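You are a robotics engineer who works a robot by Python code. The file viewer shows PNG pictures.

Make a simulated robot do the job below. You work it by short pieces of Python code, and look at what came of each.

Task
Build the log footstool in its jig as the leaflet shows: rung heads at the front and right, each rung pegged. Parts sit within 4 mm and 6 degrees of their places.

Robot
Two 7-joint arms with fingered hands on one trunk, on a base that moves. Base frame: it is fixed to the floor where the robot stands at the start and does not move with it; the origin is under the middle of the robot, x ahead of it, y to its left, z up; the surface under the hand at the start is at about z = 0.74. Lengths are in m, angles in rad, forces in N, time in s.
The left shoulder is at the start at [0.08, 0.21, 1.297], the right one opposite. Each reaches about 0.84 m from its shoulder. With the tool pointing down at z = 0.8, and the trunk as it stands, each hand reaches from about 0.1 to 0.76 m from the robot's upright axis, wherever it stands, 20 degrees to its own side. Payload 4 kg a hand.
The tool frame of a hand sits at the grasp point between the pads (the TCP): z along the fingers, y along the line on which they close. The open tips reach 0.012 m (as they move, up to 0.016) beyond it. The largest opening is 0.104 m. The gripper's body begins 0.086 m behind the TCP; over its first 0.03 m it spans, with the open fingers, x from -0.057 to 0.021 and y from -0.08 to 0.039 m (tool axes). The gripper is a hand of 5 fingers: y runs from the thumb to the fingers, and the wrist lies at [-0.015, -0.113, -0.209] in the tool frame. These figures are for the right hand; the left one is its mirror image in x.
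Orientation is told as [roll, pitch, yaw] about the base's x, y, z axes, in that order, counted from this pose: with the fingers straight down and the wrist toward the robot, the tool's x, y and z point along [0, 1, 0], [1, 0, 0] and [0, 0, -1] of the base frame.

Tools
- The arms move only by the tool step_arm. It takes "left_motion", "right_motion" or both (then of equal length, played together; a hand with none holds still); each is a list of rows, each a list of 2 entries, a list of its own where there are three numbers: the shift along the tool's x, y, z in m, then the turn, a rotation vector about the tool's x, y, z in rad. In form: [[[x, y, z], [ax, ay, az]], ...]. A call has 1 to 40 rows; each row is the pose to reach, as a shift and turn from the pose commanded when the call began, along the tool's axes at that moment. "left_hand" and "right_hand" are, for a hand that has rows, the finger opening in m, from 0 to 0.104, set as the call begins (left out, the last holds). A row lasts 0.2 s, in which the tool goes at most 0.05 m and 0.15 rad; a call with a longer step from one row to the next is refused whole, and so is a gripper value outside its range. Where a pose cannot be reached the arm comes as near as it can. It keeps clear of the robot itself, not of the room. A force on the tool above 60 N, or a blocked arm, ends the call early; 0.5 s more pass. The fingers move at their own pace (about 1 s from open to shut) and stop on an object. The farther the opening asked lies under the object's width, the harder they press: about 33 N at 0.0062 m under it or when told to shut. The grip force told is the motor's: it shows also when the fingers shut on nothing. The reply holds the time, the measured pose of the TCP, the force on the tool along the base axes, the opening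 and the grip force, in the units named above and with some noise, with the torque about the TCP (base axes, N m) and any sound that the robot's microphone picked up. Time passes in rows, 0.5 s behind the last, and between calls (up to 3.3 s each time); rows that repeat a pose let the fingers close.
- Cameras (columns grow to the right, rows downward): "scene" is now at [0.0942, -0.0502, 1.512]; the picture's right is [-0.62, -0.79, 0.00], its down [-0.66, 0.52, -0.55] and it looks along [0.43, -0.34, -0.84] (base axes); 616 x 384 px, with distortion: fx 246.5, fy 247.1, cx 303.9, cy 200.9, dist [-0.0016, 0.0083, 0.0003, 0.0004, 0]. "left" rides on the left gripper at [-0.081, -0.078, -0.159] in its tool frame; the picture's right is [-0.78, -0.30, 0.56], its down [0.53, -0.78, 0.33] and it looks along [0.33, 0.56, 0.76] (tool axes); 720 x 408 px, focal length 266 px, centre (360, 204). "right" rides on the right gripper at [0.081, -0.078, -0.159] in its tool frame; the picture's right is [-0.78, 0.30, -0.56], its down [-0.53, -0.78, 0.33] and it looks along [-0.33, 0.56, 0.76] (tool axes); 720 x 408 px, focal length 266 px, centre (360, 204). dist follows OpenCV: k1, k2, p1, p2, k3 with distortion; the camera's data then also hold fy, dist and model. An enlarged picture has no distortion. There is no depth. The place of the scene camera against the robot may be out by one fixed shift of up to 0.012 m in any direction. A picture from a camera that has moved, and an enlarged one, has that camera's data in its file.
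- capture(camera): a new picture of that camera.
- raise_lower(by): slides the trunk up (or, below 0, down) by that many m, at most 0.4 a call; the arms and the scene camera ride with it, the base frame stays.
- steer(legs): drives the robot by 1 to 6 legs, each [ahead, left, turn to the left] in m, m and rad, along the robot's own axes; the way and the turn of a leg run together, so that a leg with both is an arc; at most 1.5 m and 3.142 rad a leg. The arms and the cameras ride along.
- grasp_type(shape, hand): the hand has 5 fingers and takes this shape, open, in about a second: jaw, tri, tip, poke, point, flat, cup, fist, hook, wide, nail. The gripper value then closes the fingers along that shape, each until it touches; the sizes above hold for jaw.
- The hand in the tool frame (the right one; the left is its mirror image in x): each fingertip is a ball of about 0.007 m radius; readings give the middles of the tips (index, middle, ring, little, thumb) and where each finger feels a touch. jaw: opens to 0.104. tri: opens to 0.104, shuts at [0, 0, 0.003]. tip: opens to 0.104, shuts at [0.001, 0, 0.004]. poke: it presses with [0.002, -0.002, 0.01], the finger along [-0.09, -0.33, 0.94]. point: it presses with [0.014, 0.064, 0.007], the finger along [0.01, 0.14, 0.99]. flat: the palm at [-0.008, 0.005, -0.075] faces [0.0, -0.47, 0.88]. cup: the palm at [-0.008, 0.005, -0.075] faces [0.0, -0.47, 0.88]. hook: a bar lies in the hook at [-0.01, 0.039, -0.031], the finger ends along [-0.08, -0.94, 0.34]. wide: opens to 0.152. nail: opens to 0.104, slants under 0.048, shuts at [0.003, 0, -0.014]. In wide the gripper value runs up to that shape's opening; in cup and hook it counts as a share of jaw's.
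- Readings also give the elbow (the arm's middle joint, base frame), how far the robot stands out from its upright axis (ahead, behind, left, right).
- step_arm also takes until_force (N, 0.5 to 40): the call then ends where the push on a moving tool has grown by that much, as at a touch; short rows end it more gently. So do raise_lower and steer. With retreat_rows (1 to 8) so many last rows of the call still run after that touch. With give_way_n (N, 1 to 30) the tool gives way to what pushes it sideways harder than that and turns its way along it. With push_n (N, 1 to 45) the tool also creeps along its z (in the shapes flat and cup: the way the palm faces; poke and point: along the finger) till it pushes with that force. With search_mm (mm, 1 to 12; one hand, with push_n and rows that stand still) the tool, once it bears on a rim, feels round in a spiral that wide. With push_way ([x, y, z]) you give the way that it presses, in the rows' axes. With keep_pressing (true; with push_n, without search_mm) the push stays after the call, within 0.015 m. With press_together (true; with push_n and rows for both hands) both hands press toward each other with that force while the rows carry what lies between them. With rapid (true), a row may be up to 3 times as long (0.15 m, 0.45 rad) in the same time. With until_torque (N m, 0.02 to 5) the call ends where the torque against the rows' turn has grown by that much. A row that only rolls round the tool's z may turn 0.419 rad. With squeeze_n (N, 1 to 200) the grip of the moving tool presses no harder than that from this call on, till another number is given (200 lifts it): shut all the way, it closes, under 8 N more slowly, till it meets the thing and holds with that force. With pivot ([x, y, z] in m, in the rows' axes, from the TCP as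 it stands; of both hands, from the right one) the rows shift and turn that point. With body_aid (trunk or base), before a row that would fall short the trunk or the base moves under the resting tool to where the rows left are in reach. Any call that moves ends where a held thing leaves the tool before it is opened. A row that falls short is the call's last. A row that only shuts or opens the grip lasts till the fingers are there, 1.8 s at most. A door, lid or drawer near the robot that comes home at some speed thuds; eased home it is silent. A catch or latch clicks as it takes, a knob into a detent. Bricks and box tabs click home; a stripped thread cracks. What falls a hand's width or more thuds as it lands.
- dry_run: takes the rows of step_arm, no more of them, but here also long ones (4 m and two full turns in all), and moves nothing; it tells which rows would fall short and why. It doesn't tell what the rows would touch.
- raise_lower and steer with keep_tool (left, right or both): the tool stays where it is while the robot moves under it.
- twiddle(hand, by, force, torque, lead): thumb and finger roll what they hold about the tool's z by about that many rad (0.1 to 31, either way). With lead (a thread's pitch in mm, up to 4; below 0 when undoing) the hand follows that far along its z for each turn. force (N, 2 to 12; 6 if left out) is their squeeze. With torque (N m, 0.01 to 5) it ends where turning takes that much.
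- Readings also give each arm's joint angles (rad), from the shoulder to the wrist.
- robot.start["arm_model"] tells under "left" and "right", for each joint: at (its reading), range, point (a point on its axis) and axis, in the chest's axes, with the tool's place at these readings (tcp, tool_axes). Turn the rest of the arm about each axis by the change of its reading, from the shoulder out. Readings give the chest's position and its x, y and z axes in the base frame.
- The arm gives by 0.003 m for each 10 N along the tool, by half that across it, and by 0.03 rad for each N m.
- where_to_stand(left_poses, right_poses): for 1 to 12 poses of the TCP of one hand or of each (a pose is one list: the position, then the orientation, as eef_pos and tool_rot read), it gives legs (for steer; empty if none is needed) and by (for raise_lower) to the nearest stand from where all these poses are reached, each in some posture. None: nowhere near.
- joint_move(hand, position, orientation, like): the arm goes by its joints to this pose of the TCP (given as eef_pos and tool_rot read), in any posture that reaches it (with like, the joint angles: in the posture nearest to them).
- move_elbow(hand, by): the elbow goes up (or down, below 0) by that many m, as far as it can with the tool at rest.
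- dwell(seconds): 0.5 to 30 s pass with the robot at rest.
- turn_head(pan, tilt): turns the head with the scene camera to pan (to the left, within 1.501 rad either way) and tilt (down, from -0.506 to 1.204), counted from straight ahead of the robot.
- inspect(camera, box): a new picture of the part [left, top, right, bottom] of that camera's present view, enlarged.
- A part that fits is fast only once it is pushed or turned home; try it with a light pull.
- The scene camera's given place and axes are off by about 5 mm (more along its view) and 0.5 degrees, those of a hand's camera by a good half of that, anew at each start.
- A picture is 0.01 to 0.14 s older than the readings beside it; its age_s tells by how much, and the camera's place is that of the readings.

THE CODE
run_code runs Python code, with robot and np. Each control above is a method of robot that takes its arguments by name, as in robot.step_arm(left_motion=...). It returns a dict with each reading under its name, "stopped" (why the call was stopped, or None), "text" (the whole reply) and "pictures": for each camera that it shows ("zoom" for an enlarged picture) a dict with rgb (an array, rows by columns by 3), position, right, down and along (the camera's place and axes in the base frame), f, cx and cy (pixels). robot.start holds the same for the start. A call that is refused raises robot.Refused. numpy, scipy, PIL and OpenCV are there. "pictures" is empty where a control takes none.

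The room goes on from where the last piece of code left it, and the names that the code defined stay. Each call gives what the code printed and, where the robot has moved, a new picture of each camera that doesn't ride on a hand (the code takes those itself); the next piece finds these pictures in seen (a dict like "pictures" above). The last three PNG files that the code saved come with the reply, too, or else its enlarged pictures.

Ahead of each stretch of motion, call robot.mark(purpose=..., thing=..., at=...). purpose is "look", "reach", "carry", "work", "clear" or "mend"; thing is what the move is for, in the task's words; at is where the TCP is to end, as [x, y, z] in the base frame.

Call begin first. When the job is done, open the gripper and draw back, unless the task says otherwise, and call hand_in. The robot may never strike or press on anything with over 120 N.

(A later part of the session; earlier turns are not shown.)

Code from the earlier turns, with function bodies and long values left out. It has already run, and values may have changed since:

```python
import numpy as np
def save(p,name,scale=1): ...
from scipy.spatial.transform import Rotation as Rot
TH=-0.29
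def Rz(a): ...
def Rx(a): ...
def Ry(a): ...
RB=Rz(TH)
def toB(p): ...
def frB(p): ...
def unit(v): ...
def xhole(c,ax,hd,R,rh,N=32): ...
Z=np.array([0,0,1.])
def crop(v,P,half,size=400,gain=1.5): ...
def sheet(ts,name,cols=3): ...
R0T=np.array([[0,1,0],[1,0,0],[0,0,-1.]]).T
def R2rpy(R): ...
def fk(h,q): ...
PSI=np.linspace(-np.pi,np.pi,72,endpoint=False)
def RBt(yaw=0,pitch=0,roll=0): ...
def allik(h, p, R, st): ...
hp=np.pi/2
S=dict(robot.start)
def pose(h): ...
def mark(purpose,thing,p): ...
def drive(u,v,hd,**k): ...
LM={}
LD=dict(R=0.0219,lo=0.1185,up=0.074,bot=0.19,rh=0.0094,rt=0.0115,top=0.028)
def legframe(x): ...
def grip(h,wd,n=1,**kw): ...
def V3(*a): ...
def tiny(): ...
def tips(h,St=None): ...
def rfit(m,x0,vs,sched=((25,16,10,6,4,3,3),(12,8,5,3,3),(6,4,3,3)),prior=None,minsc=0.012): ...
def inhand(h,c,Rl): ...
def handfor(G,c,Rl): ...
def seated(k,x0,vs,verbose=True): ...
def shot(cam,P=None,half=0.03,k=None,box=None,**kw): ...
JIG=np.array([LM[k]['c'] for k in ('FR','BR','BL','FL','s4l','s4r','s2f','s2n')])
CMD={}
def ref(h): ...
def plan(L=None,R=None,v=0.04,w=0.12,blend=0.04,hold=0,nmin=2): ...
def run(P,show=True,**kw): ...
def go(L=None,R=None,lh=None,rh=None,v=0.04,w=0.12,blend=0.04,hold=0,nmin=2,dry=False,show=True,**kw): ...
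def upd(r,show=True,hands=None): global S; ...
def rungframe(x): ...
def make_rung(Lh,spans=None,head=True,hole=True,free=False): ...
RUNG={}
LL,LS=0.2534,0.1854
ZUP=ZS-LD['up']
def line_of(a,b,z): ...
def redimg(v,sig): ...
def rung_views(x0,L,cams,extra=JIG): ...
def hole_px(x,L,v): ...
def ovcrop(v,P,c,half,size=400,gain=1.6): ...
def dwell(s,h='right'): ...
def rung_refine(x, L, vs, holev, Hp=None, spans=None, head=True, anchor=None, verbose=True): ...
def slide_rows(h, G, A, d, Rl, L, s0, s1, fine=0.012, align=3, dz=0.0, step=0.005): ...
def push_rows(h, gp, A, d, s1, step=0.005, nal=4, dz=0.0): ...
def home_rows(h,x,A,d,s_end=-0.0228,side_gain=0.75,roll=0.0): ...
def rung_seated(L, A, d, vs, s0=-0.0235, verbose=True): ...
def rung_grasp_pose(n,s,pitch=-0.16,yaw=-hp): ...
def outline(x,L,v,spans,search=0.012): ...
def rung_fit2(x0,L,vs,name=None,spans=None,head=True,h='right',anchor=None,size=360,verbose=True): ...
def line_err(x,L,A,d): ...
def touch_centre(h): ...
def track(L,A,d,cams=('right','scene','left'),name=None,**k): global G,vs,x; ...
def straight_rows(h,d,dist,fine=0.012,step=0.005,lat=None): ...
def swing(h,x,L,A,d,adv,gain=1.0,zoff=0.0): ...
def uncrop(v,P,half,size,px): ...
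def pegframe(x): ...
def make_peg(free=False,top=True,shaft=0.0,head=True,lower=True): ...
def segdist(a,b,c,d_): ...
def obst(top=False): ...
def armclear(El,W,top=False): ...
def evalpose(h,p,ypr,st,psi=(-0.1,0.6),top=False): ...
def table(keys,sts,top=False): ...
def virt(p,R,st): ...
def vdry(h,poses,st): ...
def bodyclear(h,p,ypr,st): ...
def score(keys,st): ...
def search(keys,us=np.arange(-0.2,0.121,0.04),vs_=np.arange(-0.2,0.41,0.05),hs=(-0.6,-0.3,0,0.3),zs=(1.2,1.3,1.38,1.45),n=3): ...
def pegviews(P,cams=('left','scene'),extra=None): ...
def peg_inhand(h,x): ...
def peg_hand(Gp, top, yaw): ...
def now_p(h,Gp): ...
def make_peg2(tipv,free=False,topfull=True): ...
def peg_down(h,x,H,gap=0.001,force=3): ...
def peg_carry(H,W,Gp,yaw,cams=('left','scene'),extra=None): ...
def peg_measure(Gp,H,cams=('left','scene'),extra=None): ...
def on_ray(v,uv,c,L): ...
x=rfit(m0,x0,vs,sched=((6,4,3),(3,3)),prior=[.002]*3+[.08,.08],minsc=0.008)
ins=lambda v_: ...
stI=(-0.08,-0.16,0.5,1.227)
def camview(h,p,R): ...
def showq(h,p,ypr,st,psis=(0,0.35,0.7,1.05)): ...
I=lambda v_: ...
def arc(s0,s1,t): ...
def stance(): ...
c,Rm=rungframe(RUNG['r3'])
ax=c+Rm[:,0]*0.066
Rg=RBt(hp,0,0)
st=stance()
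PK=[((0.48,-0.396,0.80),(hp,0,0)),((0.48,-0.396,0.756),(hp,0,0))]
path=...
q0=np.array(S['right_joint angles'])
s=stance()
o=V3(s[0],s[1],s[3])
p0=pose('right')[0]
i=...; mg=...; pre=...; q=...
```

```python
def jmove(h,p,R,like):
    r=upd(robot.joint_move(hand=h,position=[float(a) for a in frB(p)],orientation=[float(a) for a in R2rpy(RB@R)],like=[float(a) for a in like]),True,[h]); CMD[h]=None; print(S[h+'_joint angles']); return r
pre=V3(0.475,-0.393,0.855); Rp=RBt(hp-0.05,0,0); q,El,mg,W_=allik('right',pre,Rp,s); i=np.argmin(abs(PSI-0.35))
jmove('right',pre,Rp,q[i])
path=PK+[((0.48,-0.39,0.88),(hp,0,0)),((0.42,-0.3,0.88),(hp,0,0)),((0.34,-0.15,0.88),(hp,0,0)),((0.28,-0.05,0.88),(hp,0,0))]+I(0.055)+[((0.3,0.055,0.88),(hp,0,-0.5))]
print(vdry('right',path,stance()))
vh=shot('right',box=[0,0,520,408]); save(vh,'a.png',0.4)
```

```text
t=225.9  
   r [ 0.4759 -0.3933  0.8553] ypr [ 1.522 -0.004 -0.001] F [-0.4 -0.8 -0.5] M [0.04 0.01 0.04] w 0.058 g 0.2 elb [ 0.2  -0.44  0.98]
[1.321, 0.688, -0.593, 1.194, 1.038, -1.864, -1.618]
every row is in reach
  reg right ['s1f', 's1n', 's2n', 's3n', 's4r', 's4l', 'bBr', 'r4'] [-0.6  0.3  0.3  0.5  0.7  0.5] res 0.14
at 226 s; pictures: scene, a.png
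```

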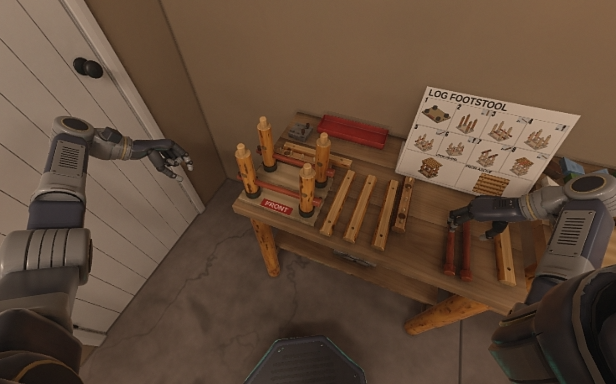

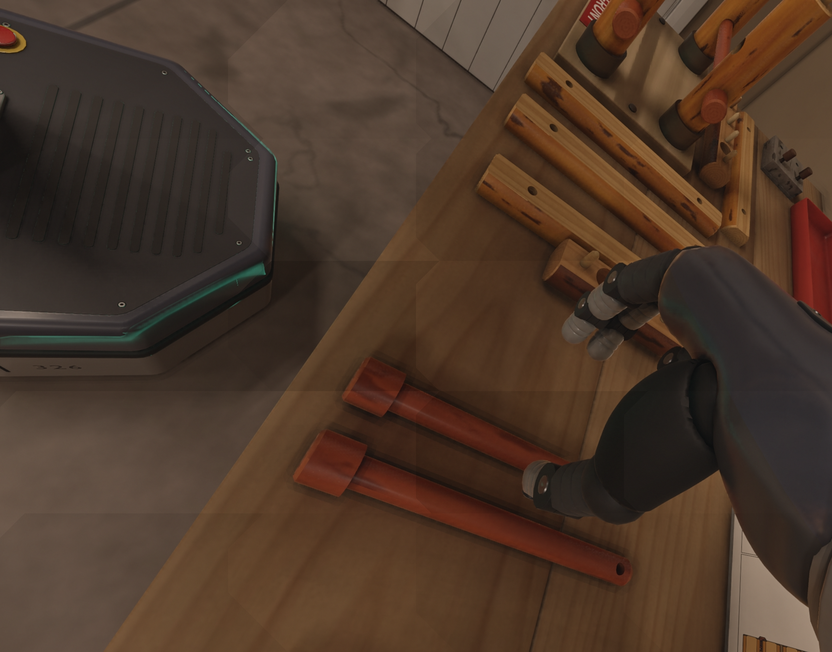

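```python
def short_pick(n,pitch,via=()):
    c,Rm=rungframe(RUNG[n]); ax=c+Rm[:,0]*0.052; ax[1]=LM[n]['c'][1]-0.0002; Rg=RBt(hp,pitch,0); pg=ax-Rg@V3(0,-0.001,0.0); pg[2]=0.7555
    mark('reach','short rung',pg); go(R=list(via)+[(pg+Z*0.06,Rg,0.02),(pg+Z*0.02,Rg)],rh=0.036,v=0.035)
    vh=shot('right',box=[0,0,520,408],verbose=False); x=rfit(make_rung(LS,[(0.005,0.1)],hole=False),np.r_[RUNG[n][:5],0],[vh],prior=[.003,.003,.0005,.01,.0005,.001]); dv=x[1]+0.052*x[3]-ax[1]; print('seen off by',dv)
    p,R=pose('right'); r0=ref('right'); pg=pg+V3(0,np.clip(dv,-0.002,0.002),0)+(r0[0]-p)*V3(0.5,0.5,0)
    go(R=[(pg+Z*0.012,Rg,0.005),(pg,Rg)],rh=0.028,v=0.008,until_force=3); p,R=pose('right'); print('axis in tool',R.T@(V3(ax[0],ax[1]+dv,0.7518)-p))
    return ax
ax=short_pick('r3',0.08)
grip('right',0.0,squeeze_n=12); LM['r3']['gone']=True
x0=np.r_[RUNG['r3'][:5],0]; vs=[shot('right',box=[0,100,520,408],verbose=False),shot('scene',np.array([ax,LM['s3n']['c'],LM['s3f']['c'],LM['r4']['c'],LM['s1n']['c']]),half=0.05,verbose=False)]
sheet([crop(v,ax+V3(0.04,0,0),0.13,450) for v in vs],'a.png')
```

```text
t=227.6  
   r [ 0.465  -0.3945  0.7738] ypr [1.568 0.087 0.001] F [-0.2  0.4  0.5] M [-0.02 -0.01  0.02] w 0.0348 g 0.1 elb [ 0.18 -0.42  0.97]
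     off target (mm) [-0.7  1.1 -1.7]
  inliers [(64, 70)]
seen off by -0.000514419602405003
t=229.1  
   r [ 0.4643 -0.3976  0.7562] ypr [1.567 0.084 0.   ] F [0.7 0.3 0.2] M [0.02 0.03 0.03] w 0.0291 g 0.0 elb [ 0.18 -0.42  0.97]
     off target (mm) [-1.6 -1.2  0.7]
axis in tool [-0.0015  0.0009  0.0043]
t=230.4  {'right_mean force': [0.07, -0.2, 0.36], 'right_touch': [[0.0081, 0.007, 0.0044], [-0.0089, 0.0071, 0.0043], None, None, [-0.0009, -0.0098, 0.0032]]}
   r [ 0.4643 -0.3977  0.7564] ypr [1.567 0.084 0.   ] F [-0.5  0.7 -0.5] M [-0.02  0.01 -0.03] w 0.0131 g 11.9 elb [ 0.18 -0.42  0.97]
at 230 s; pictures: scene, a.png
```

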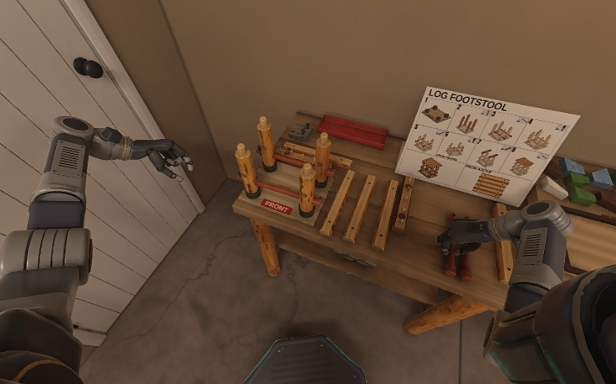

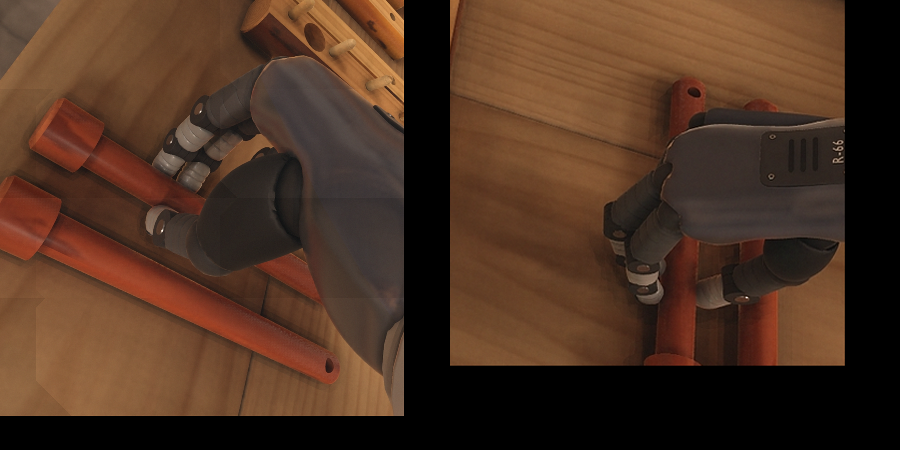

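```python
TIPS=LS+0.012
p,R=pose('right'); c0=V3(0.4138,p[1]-0.0013,0.7531); G=inhand('right',c0,Ry(0.025)@Rx(0.1))
A,d,Rl=line_of('FL','BL',ZUP-0.0008)
pt,Rt=handfor(G,A-d*(0.022+0.014+TIPS),Rl@Rx(0.05)); print(pt,Rot.from_matrix(Rt@R0T.T).as_euler('ZYX'))
W=[(p+Z*0.09,R,0.03),(V3(0.36,-0.27,0.875),Rt,0.08),(V3(0.225,-0.06,pt[2]),Rt,0.07),(pt-d*0.025,Rt,0.02),(pt,Rt)]
r=go(R=W,dry=True)
def rung_views(x0,L,cams,extra=JIG):
    c,Rm=rungframe(x0); P=np.array([c-Rm[:,0]*0.023,c+Rm[:,0]*0.1,c+Rm[:,0]*(L+0.012)])
    vs=[shot(cam,np.vstack([P,extra]) if cam!='right' else None,box=None if cam!='right' else [100,40,560,408],k=6 if cam=='scene' else 4,verbose=False) for cam in cams]
    print('  marks',[len(v['M']['obs']) for v in vs]); return vs
if 'every row' in r['text']:
    mark('carry','short rung',pt); go(R=W,v=0.045); LOG=[]; e,a=track(LS,A,d,name='a.png')
```

```text
[0.2479 0.2564 0.8736] [ 1.5669  0.1339 -0.0254]
dry 24 rows: every row is in reach
right 
t=236.1  {'right_touch': [[0.0079, 0.0068, 0.0039], [-0.0085, 0.0074, 0.0042], None, None, [0.0007, -0.0098, 0.0032]]}
   r [0.2462 0.255  0.8758] ypr [ 1.567  0.129 -0.022] F [ 0.9 -0.3 -0.6] M [-0.02  0.    0.01] w 0.0119 g 12.1 elb [ 0.27 -0.13  1.06]
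     off target (mm) [-1.7 -1.4  2.2]
  marks [0, 5, 5]
  edges [[22, 26], [22, 38], [36, 32]] hole scores [0.07, 0.15, 0.69] hole res [[-0.0, 0.0]] r [8.8  8.43 8.83] cost 47.8 x [ 0.1955  0.2546  0.8736 -0.0361  0.0289 -0.1048]
  tip along -38.2 side -7.7 up -1.2 mm; slope side -0.0381 up -0.0289; roll -0.105
  in hand: yaw -0.028 pitch 0.055 at [ 0.0003 -0.0017  0.0039] g 12.1 w 0.0119
at 236 s; pictures: scene, a.png
```

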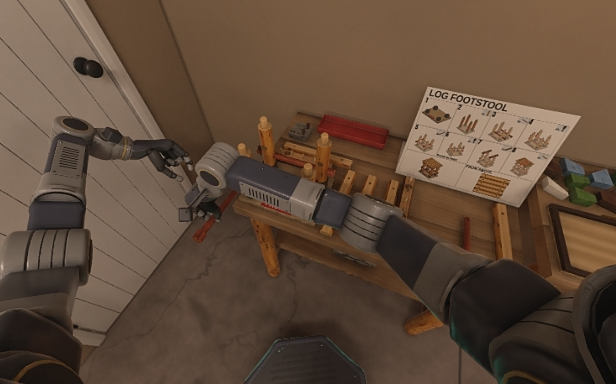

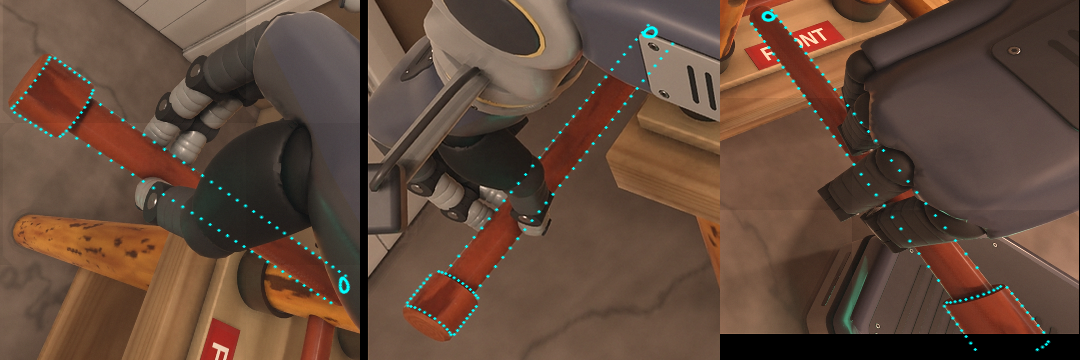

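```python
def entry_of(k,vs,which='up'):
    xl,ml=seated(k,[0,0,0.9439,0,0,0.01],vs); c,Rg_=legframe(xl); hc=c-Rg_[:,2]*LD[which]; return hc,Rg_[:,0]
hc,hd=entry_of('FL',vs[2:]); print((hc-hd*0.022-A)*1000)
def align(L,A,d,Rl,s_tip,**k):
    pt,Rt=handfor(G,A+d*(s_tip-L-0.012),Rl@Rx(x[5])); p,R=pose('right'); r0=ref('right'); mark('carry','short rung',pt)
    go(R=[(pt+(r0[0]-p)*0.5,Rt)],v=0.006,w=0.03,nmin=3); return track(L,A,d,**k)
e,a=align(LS,A,d,Rl,-0.0285); tiny()
```

```text
inliers [(112, 176)]
  seated FL [ 0.4307  0.2561  0.9454 -0.004  -0.0028  0.0042] shift [0.0004 0.0001]
[-21.9375   0.4004   2.2441]
t=237.1  {'right_touch': [[0.0082, 0.0068, 0.0047], [-0.008, 0.0074, 0.0042], None, None, [0.0004, -0.01, 0.0027]]}
   r [0.2553 0.2567 0.8726] ypr [ 1.602  0.131 -0.052] F [-1.   0.5  1.2] M [0.02 0.05 0.01] w 0.0119 g 11.8 elb [ 0.27 -0.13  1.06]
     off target (mm) [-0.5 -0.8  0.4]
  marks [0, 5, 5]
  edges [[24, 23], [24, 35], [37, 27]] hole scores [0.06, 0.16, 0.64] hole res [[-0.0, 0.0]] r [8.83 8.47 8.8 ] cost 112.2 x [ 0.2051  0.2544  0.8687  0.003  -0.0015 -0.0935]
  tip along -28.4 side -0.3 up -0.1 mm; slope side 0.0009 up 0.0015; roll -0.094
  in hand: yaw -0.028 pitch 0.054 at [ 0.0003 -0.0017  0.0041] g 11.8 w 0.0119
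at 237 s; pictures: scene, t.png
```

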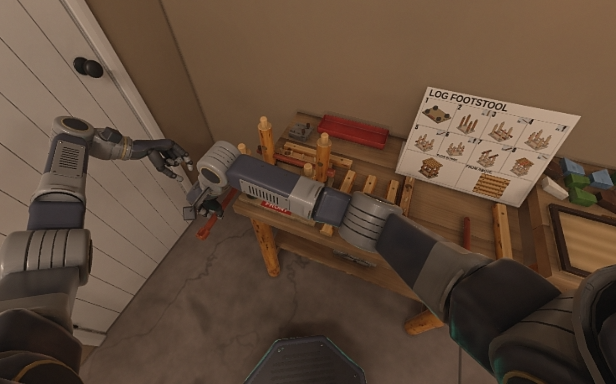

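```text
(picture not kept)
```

```python
c,Rm=rungframe(x); m=make_rung(LS); Ph=xhole(A+Z*0.0008,Z,-d,0.022,0.0093)[0]
sheet([ovcrop(v,np.vstack([Ph,m(x,v)[0]]),A-d*0.03,0.03,400,1.8) for v in (vs[2],vs[0])],'a.png'); print(vs[2]['M']['obs'].keys(),vs[2]['M']['d']*1000)
```

```text
dict_keys(['s1n', 's2f', 's2n', 's3f', 's3n']) [ 0.7556 -0.2638  0.1644 -0.6413  1.2897 -0.2339]
at 237 s; pictures: a.png
```

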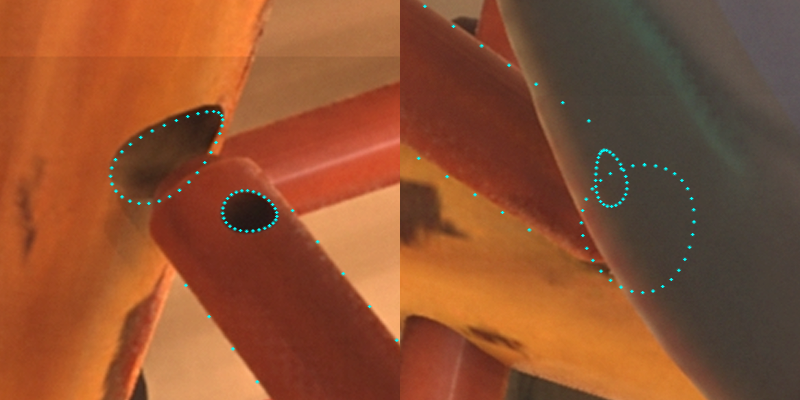

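```python
ps=straight_rows('right',d,-0.087-(pose('right')[0]-A)@d,lat=V3(0,0.0004,0.0013)); mark('work','short rung',ps[-1][0]); run({'right':ps},until_force=5)
e,a=track(LS,A,d,spans=[(0.008,0.112),(0.165,LS+0.007)],name='a.png')
```

```text
t=242.0  {'right_touch': [[0.0073, 0.007, 0.0043], [-0.0086, 0.0069, 0.004], None, None, [0.0, -0.0098, 0.0028]]}
   r [0.3449 0.2579 0.8739] ypr [ 1.601  0.131 -0.056] F [-0.4 -0.2  0. ] M [ 0.04  0.01 -0.01] w 0.0108 g 11.6 elb [ 0.28 -0.12  1.08]
     off target (mm) [0.7 0.2 0.2]
  marks [1, 2, 2]
  edges [[21, 14], [19, 15], [17, 14]] hole scores [0.07, 0.12, 0.61] hole res [[-0.0, 0.0]] r [8.78 8.72 8.86] cost 85.5 x [ 0.2938  0.2561  0.87    0.0034 -0.0036 -0.1258]
  tip along 60.3 side 1.4 up 1.6 mm; slope side 0.0014 up 0.0036; roll -0.126
  in hand: yaw -0.027 pitch 0.056 at [ 0.0002 -0.0011  0.0039] g 11.6 w 0.0108
at 242 s; pictures: scene, a.png
```

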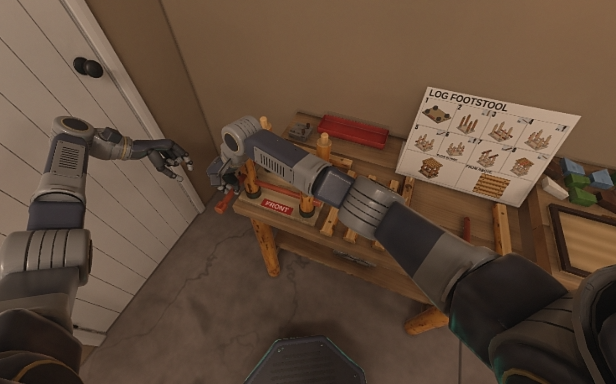

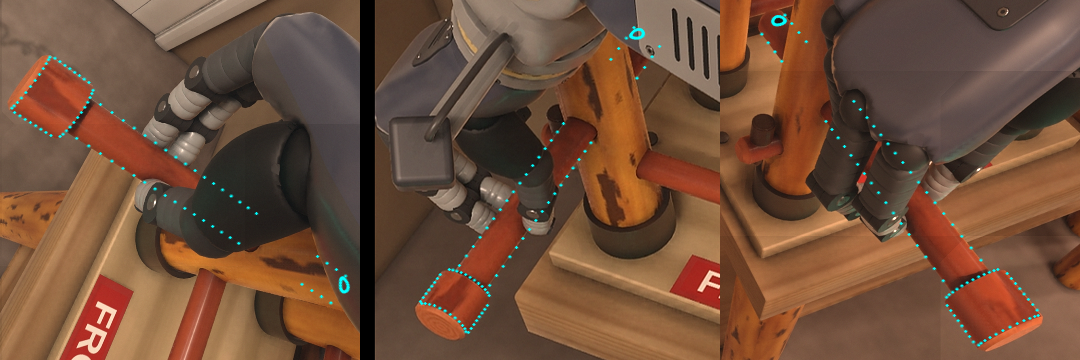

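```python
import inspect as _ins
names=[k for k,v in globals().items() if callable(v) and getattr(v,'__module__',None) in (None,'__main__',__name__) and hasattr(v,'__code__')]
tiny()
```

```text
save (p, name, scale=1)
proj (p, P)
ray (p, u, v)
hit (p, u, v, z)
tri (obs)
ortho (p, z, xr, yr, res=0.001, grid=0.05, name=None, gain=1.3)
zoom (cam, box)
mosaic (cam, box, k=4)
dump (**k)
adj (p, d)
res (x)
Rz (a)
Rx (a)
Ry (a)
toB (p)
frB (p)
cal (p, C=None, d=None)
unit (v)
perp (n)
circ (c, n, r, N=48, view=None, part=None)
sil (p0, p1, r, view, N=20, sides=(1, -1))
xhole (c, ax, hd, R, rh, N=32)
cat (*a)
gimg (v)
find_edges (v, P, T, w, minsc=0.012)
efit (model, x0, views, ws=(12, 8, 5, 3, 3), prior=None, verbose=True, minsc=0.012)
overlay (items, name, size=360, margin=25, gain=1.5, cols=4)
m_sock (x, v)
dirv (a)
m_leg0 (x, v)
look (cam, P, half=0.03)
crop (v, P, half, size=400, gain=1.5)
sheet (ts, name, cols=3)
m_rung0 (x, v)
rpy2R (r)
R2rpy (R)
rod (a, t)
fk (h, q)
ik (h, p, R, q0, it=60, qref=None)
wrist_tool (h)
RBt (yaw=0, pitch=0, roll=0)
allik (h, p, R, st)
rep (name, h, p, ypr, st, zs=(1.15, 1.25, 1.35, 1.45))
upd (r, show=True, hands=None)
pose (h)
stance ()
mark (purpose, thing, p)
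drive (u, v, hd, **k)
snap (cam, box=None, k=4)
viewB (p)
obs_lm (v, L, w0=10)
addview (M, keys=None, w0=10, verbose=True)
BA (views=None, sig_t=0.00025, sig_r=0.0007, verbose=True, sig_f=0.003)
legframe (x)
make_leg (x0, views, holes=True, shoulder=True, zr=(0.005, 0.18), foot=False, free=False)
m (x, v)
dense (wps, blend=0.04)
plen (Dn, v, w)
sample (Dn, s, N, ramp=2.5)
torows (h, poses, ref=None)
plan (L=None, R=None, v=0.04, w=0.12, blend=0.04, hold=0, nmin=2)
grip (h, wd, n=1, **kw)
V3 (*a)
tiny ()
prune (th=2.0)
tips (h, St=None)
ball (c, r, v, N=30)
mount (h)
rfit (m, x0, vs, sched=((25, 16, 10, 6, 4, 3, 3), (12, 8, 5, 3, 3), (6, 4, 3, 3)), prior=None, minsc=0.012)
add_touch (M, Pw, target, axes=(0, 1), sig=0.0007)
inhand (h, c, Rl)
handfor (G, c, Rl)
legviews (h, c, extra=())
x_of (c, Rl)
rimshift (v, sk, half=1.0)
down (h)
press (h, way, n=3, **kw)
measure_leg (h, G, name=None, sk=None, use=(0, 1))
turn_about (h, c, rv)
seated (k, x0, vs, verbose=True)
reg (M, w0=8, verbose=True, keep=True)
shot (cam, P=None, half=0.03, k=None, box=None, **kw)
leg_pick (h, n, yaw, via=(), sq=16)
ref (h)
blendpose (a, b, t)
run (P, show=True, **kw)
mv (h, W, open=None, **kw)
_upd (r, show=True, hands=None)
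hbox (h)
leg_inhand (h, x0, scene=True)
now_x (h, G)
leg_insert (h, k, x)
leg_seated (h, k, x0=None)
thin ()
leg_carry (h, k, G, via=())
leg_true (h, k, x)
refresh (M)
rungframe (x)
xr_of (c, Rm)
make_rung (Lh, spans=None, head=True, hole=True, free=False)
hole_search (x, L, vs, dL=0.004, dr=0.5)
readd (M)
tips_now (h)
rung_meas (x0, L, cams, name=None, spans=None, head=True, hole=True, prior=None, dr=0.5, extra=array([[ 0.4315,  0.0552,  0.7831],
       [ 0.5635,  0.0552,  0.7831],
       [ 0.5636,  0.2553,  0.7831],
       [ 0.4316,  0.2553,  0.7831],
       [ 0.6987,  0.2169,  0.7603],
       [ 0.6984,  0.0169,  0.7602],
       [ 0.6246, -0.111 ,  0.7602],
       [ 0.4247, -0.1049,  0.7602]]), boxes=None)
line_of (a, b, z)
now_r (h, G)
redimg (v, sig)
red_init (x0, L, vs, spans=None, rng=(0.005, 0.06))
rung_fit (x0, L, vs, name=None, spans=None, head=True, hole=True, dr=0.6, size=360, h='right', anchor=None)
rung_views (x0, L, cams, extra=array([[ 0.4315,  0.0552,  0.7831],
       [ 0.5635,  0.0552,  0.7831],
       [ 0.5636,  0.2553,  0.7831],
       [ 0.4316,  0.2553,  0.7831],
       [ 0.6987,  0.2169,  0.7603],
       [ 0.6984,  0.0169,  0.7602],
       [ 0.6246, -0.111 ,  0.7602],
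       [ 0.4247, -0.1049,  0.7602]]))
hole_px (x, L, v)
ovcrop (v, P, c, half, size=400, gain=1.6)
touch_centre (h)
line_err (x, L, A, d)
dwell (s, h='right')
rung_refine (x, L, vs, holev, Hp=None, spans=None, head=True, anchor=None, verbose=True)
rung_fit2 (x0, L, vs, name=None, spans=None, head=True, h='right', anchor=None, size=360, verbose=True)
slide_rows (h, G, A, d, Rl, L, s0, s1, fine=0.012, align=3, dz=0.0, step=0.005)
ml (x, v)
track (L, A, d, cams=('right', 'scene', 'left'), name=None, **k)
push_rows (h, gp, A, d, s1, step=0.005, nal=4, dz=0.0)
home_rows (h, x, A, d, s_end=-0.0228, side_gain=0.75, roll=0.0)
rung_seated (L, A, d, vs, s0=-0.0235, verbose=True)
rung_grasp_pose (n, s, pitch=-0.16, yaw=-1.5707963267948966)
outline (x, L, v, spans, search=0.012)
straight_rows (h, d, dist, fine=0.012, step=0.005, lat=None)
swing (h, x, L, A, d, adv, gain=1.0, zoff=0.0)
uncrop (v, P, half, size, px)
pegframe (x)
make_peg (free=False, top=True, shaft=0.0, head=True, lower=True)
segdist (a, b, c, d_)
obst (top=False)
armclear (El, W, top=False)
evalpose (h, p, ypr, st, psi=(-0.1, 0.6), top=False)
table (keys, sts, top=False)
virt (p, R, st)
vdry (h, poses, st)
bodyclear (h, p, ypr, st)
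score (keys, st)
search (keys, us=array([-0.2 , -0.16, -0.12, -0.08, -0.04,  0.  ,  0.04,  0.08,  0.12]), vs_=array([-0.2 , -0.15, -0.1 , -0.05, -0.  ,  0.05,  0.1 ,  0.15,  0.2 ,  0.25,  0.3 ,  0.35,  0.4 ]), hs=(-0.6, -0.3, 0, 0.3), zs=(1.2, 1.3, 1.38, 1.45), n=3)
ins (v_)
m0 (x, v)
pegviews (P, cams=('left', 'scene'), extra=None)
peg_inhand (h, x)
peg_hand (Gp, top, yaw)
now_p (h, Gp)
make_peg2 (tipv, free=False, topfull=True)
peg_down (h, x, H, gap=0.001, force=3)
peg_carry (H, W, Gp, yaw, cams=('left', 'scene'), extra=None)
peg_measure (Gp, H, cams=('left', 'scene'), extra=None)
on_ray (v, uv, c, L)
camview (h, p, R)
showq (h, p, ypr, st, psis=(0, 0.35, 0.7, 1.05))
I (v_)
arc (s0, s1, t)
jmove (h, p, R, like)
short_pick (n, pitch, via=())
entry_of (k, vs, which='up')
align (L, A, d, Rl, s_tip, **k)
at 242 s; pictures: t.png
```

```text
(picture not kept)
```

```python
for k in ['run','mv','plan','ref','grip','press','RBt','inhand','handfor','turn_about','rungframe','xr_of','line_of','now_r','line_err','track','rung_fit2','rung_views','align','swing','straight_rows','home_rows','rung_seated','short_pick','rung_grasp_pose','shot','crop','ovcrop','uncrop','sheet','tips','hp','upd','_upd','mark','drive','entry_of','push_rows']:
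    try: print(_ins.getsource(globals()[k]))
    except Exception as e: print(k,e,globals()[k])
tiny()
```

```text
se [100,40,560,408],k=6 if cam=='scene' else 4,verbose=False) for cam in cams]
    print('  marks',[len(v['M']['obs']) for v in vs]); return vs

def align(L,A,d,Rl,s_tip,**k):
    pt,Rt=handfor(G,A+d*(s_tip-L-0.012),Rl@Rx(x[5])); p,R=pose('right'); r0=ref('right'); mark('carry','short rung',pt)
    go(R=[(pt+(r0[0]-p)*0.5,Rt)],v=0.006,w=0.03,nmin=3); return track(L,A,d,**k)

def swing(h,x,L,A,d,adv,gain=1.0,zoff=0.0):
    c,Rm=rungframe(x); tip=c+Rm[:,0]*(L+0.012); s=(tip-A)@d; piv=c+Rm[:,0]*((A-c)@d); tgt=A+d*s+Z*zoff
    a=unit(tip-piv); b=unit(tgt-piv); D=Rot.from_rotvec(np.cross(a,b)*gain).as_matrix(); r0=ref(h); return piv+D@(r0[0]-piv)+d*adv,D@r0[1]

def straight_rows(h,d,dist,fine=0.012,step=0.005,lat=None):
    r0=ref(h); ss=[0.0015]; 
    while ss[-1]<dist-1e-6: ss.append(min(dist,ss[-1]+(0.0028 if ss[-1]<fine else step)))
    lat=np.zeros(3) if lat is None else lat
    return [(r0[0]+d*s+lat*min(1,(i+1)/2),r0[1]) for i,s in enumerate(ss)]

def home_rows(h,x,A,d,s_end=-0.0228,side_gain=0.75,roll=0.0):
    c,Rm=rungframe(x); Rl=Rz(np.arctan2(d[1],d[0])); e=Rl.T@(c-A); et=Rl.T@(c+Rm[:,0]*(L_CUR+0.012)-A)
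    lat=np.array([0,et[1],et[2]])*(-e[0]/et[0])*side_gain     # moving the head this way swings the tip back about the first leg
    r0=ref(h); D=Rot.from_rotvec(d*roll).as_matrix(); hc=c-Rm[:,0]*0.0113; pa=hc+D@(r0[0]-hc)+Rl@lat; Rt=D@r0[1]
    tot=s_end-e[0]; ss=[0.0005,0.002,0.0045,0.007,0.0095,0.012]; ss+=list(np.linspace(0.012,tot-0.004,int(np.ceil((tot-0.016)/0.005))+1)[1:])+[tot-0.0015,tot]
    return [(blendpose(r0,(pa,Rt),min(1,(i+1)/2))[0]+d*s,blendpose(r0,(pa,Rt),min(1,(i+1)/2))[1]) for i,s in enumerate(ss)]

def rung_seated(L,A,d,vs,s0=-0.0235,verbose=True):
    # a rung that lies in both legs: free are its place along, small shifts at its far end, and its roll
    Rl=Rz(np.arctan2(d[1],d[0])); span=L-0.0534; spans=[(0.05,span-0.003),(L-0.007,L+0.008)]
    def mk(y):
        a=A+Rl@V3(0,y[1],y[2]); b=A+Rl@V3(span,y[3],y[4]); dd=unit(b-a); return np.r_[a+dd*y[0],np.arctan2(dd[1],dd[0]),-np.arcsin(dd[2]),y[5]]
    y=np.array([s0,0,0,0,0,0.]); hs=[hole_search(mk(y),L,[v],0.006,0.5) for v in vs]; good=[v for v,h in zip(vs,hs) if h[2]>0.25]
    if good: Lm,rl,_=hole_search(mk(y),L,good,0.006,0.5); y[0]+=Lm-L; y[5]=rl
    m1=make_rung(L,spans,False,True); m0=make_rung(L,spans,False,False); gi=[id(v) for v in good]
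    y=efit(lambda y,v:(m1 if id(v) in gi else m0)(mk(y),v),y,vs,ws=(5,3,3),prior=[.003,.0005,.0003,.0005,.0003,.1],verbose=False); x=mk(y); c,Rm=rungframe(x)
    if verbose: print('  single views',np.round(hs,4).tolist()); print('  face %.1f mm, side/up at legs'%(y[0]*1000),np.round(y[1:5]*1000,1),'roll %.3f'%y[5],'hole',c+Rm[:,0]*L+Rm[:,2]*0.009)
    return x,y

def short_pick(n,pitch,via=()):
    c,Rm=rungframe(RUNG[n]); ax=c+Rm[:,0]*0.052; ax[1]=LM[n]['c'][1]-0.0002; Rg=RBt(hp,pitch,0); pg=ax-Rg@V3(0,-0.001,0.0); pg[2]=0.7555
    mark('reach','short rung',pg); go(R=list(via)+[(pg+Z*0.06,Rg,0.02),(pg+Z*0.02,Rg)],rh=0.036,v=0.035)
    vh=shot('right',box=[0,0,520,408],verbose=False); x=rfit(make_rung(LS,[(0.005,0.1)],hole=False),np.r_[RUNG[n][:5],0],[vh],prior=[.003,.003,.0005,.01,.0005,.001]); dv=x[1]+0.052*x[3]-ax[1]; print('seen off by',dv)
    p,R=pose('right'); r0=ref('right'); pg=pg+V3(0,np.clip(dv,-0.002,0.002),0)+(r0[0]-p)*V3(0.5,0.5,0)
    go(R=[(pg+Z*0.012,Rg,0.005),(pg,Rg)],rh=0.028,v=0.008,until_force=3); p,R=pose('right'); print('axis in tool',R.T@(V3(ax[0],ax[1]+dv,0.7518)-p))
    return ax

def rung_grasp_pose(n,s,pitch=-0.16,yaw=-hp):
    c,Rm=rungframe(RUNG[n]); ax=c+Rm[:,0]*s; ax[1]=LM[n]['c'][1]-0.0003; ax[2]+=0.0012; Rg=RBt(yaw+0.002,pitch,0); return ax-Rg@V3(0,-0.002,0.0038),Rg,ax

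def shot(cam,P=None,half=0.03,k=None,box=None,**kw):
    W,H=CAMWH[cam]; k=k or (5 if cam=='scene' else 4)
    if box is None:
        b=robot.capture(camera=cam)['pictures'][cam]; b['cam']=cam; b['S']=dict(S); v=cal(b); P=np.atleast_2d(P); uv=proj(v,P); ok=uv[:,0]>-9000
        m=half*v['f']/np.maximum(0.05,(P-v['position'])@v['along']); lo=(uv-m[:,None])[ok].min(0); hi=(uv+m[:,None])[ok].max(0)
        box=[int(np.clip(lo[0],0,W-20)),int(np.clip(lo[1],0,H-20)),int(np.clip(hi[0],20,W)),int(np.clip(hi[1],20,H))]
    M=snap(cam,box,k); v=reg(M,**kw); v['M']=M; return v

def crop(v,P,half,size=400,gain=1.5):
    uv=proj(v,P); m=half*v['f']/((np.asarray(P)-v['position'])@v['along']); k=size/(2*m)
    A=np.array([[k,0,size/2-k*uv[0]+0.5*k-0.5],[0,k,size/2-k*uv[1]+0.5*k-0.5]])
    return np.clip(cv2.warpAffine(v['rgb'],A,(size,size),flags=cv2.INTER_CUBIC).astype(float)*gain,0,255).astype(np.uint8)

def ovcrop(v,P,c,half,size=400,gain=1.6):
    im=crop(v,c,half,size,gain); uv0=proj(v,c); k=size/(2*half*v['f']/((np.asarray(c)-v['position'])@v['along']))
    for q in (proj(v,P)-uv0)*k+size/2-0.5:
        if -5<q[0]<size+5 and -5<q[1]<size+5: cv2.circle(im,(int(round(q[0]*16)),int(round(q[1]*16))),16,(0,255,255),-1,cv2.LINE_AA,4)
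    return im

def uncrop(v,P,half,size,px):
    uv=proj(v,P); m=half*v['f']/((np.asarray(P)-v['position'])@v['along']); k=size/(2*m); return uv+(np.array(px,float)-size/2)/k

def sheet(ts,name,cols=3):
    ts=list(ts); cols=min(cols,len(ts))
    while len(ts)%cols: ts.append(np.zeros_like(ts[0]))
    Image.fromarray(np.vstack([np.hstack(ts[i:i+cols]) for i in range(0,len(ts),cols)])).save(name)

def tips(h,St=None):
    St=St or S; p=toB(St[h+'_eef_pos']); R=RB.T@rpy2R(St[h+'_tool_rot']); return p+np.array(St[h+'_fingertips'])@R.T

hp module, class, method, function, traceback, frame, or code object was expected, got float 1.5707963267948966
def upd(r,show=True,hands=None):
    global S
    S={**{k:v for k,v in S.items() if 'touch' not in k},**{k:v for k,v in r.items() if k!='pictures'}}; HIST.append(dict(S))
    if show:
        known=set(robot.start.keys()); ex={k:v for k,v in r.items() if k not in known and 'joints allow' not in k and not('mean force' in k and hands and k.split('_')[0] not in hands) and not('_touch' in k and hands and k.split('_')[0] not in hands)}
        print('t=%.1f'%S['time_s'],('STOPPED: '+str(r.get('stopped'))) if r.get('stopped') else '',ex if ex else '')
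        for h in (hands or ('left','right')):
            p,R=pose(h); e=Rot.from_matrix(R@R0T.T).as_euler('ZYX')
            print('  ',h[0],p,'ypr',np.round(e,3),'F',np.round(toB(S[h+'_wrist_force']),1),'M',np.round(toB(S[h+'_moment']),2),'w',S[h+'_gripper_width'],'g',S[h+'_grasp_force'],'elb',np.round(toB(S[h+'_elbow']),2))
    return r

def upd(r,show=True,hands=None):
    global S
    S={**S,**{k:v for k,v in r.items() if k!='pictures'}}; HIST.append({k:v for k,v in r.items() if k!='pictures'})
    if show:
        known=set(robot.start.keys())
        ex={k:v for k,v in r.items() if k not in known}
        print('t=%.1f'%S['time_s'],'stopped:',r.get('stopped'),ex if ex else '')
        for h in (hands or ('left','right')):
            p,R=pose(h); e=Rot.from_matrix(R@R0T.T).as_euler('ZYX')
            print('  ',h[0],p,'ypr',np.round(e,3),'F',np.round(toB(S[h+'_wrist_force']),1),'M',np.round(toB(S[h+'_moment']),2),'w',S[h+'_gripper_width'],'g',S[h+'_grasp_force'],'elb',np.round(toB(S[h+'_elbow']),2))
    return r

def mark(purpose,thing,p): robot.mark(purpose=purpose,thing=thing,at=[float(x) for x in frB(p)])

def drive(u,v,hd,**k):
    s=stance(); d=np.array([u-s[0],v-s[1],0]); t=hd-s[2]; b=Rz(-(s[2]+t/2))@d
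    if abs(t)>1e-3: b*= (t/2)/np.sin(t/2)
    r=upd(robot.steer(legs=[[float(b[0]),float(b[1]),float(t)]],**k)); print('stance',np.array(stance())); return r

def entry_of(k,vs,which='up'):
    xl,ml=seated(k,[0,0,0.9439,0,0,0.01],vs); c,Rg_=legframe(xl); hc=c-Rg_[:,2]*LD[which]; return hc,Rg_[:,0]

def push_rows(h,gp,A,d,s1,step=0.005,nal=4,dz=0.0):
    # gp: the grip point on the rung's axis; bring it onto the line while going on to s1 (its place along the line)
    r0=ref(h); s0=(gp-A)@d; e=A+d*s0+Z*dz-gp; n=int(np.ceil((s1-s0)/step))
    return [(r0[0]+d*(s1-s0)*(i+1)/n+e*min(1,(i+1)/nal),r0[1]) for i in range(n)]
at 242 s; pictures: t.png
```

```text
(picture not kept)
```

```python
tiny()
```

```text
at 242 s; pictures: t.png
```

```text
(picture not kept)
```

```python
for c in ('scene','left','right'):
    p=robot.capture(camera=c)['pictures'][c]; save(p,c+'.png',2)
print(pose('right'),x,G,A,d,LS)
print(tips('right'))
print(stance())
```

```text
(array([0.3449, 0.2579, 0.8739]), array([[-0.9978, -0.0299,  0.0599],
       [-0.0375,  0.991 , -0.1287],
       [-0.0555, -0.1306, -0.9899]])) [ 0.2938  0.2561  0.87    0.0034 -0.0036 -0.1258] (array([0.0513, 0.0003, 0.001 ]), array([[-0.9981, -0.0272, -0.0557],
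       [-0.027 ,  0.9996, -0.0052],
       [ 0.0558, -0.0036, -0.9984]])) [0.4309 0.2553 0.8691] [1.     0.0021 0.    ] 0.1854
[[0.3374 0.2694 0.8676]
 [0.3528 0.2688 0.8694]
 [0.3661 0.2635 0.9409]
 [0.3776 0.262  0.9466]
 [0.3465 0.2426 0.8726]]
(-0.07811085890019669, -0.15125165692273773, 0.4939065484456404, 1.2270999999999999)
at 242 s; pictures: scene.png, left.png, right.png
```

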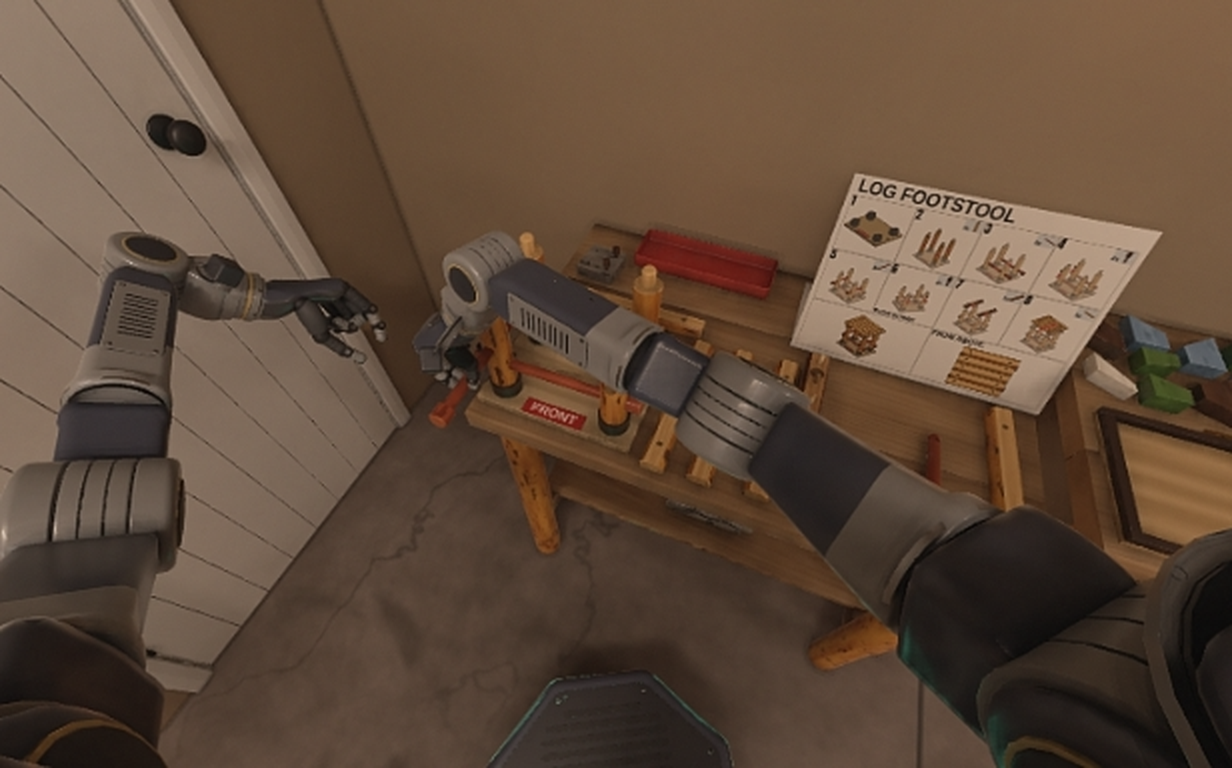

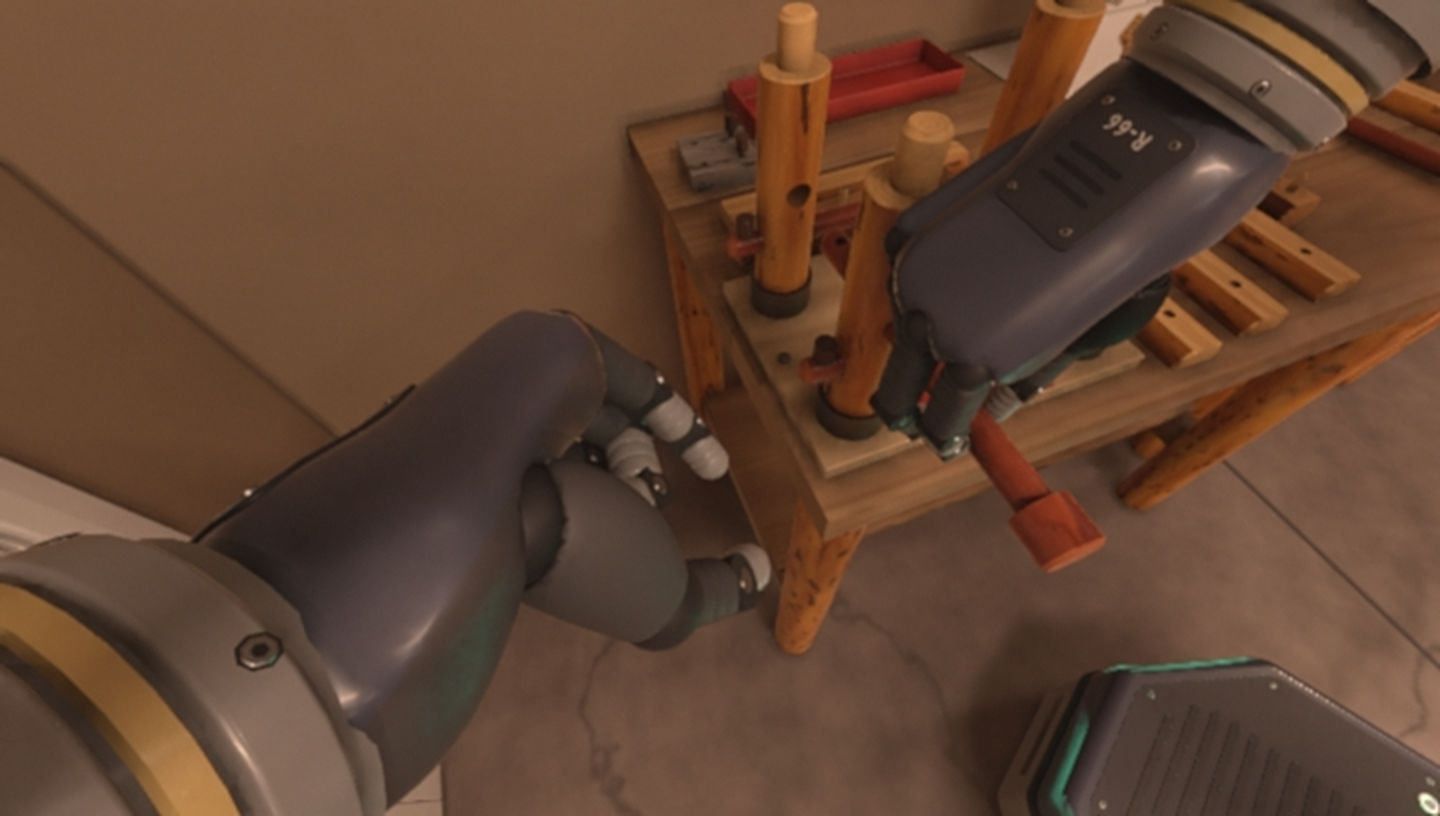

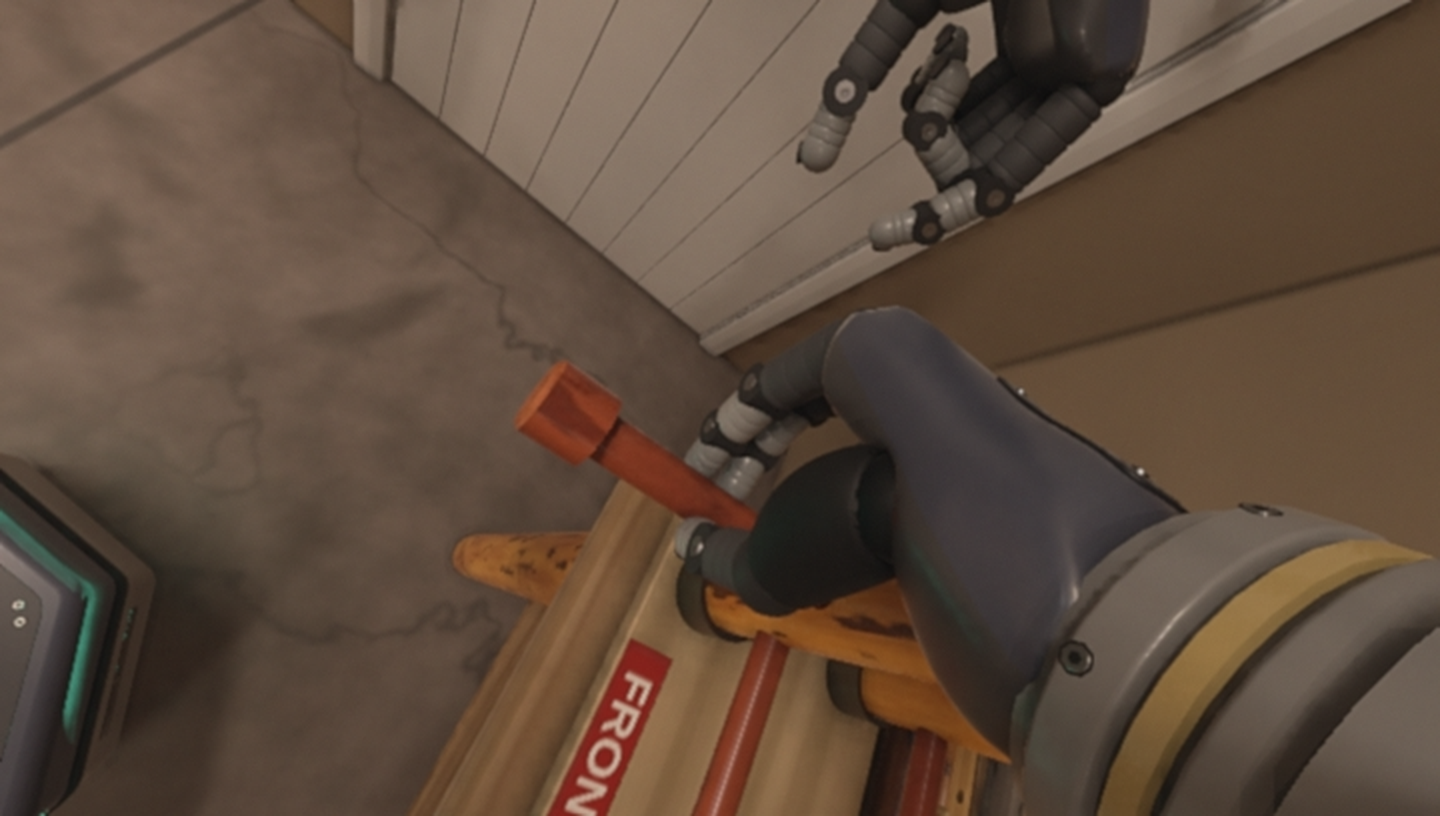

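```python
GH=V3(-0.0005,-0.001,0.0035)
c,Rm=rungframe(x); hc=c-Rm[:,0]*0.0113+V3(0,0,-0.005); he=A+d*(-0.0215-0.0113)+Z*0.001
for pf in (-0.1,0,0.1):
    R1=RBt(hp,pf+0.126,-0.75); R2=RBt(hp,pf,-0.75)
    print(pf); go(R=[(hc-R1@GH,R1,0.001),(hc+d*0.04-R2@GH,R2,0.001),(he-R2@GH,R2)],dry=True)
print(S['right_joints'] if 'right_joints' in S else [k for k in S])
tiny()
```

```text
-0.1
dry 12 rows: every row is in reach
right 
0
dry 12 rows: every row is in reach
right 
0.1
dry 12 rows: every row is in reach
right 
['stopped', 'text', 'time_s', 'left_eef_pos', 'left_tool_rot', 'left_wrist_force', 'left_moment', 'left_gripper_width', 'left_grasp_force', 'left_shape', 'left_fingertips', 'left_joint angles', 'left_elbow', 'right_eef_pos', 'right_tool_rot', 'right_wrist_force', 'right_moment', 'right_gripper_width', 'right_grasp_force', 'right_shape', 'right_fingertips', 'right_joint angles', 'right_elbow', 'trunk travel left (down, up)', 'robot x, y, heading', 'stands out', 'chest position', 'chest axes', 'head pan, tilt', 'pictures', 'arm_model', "left joints allow a turn about the tool's z of", 'left_mean force', 'right_mean force', "right joints allow a turn about the tool's z of", 'stopped in row 6 (right hand)', 'stopped in row 10 (right hand)', 'right_touch']
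at 242 s; pictures: scene, t.png
```

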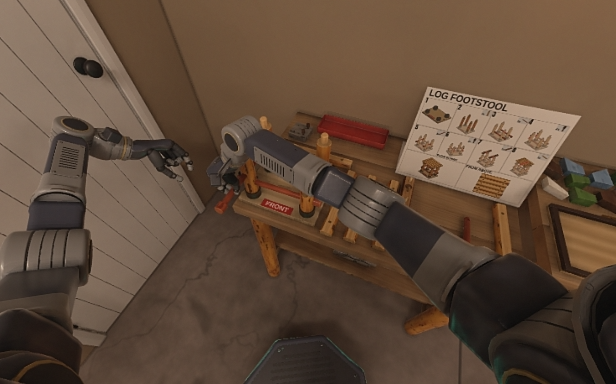

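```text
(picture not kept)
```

```python
R1=RBt(hp,0.11,-0.75); pg=hc-R1@GH
mark('reach','short rung',pg)
r0=ref('right'); P=plan(R=[(pg,R1)],v=0.02,w=0.11)
P['right']=[r0]+P['right']
run(P,right_hand=0.046)
x0=x.copy(); x0[2]-=0.005; x0[4]=-0.035
vs=rung_views(x0,LS,('right','scene','left'))
x=rung_fit2(x0,LS,vs,'a.png',spans=[(0.008,0.11),(0.165,LS+0.007)],anchor=[(A+Z*0.001,0.0008)]); line_err(x,LS,A,d)
c,Rm=rungframe(x); hc=c-Rm[:,0]*0.0113; p,R=pose('right'); print('head centre',hc,'in tool',R.T@(hc-p))
```

```text
t=245.5  
   r [0.2789 0.2585 0.8665] ypr [ 1.576  0.11  -0.746] F [0.3 0.6 0. ] M [ 0.    0.   -0.03] w 0.0455 g 0.0 elb [ 0.26 -0.12  1.05]
     off target (mm) [-0.8  1.1 -0.6]
  marks [2, 6, 4]
  edges [[4], [25, 26], [32, 28]] hole scores [0.15, 0.37, 0.59] hole res [[-0.1, -0.6], [0.5, 0.6]] r [8.89 8.87 8.86] cost 23.1 x [ 0.2931  0.2554  0.865   0.0008 -0.0429 -0.0041]
  tip along 59.5 side 0.1 up 4.4 mm; slope side -0.0013 up 0.0429; roll -0.004
head centre [0.2818 0.2554 0.8645] in tool [-0.0005 -0.0029  0.0037]
at 246 s; pictures: scene, a.png
```

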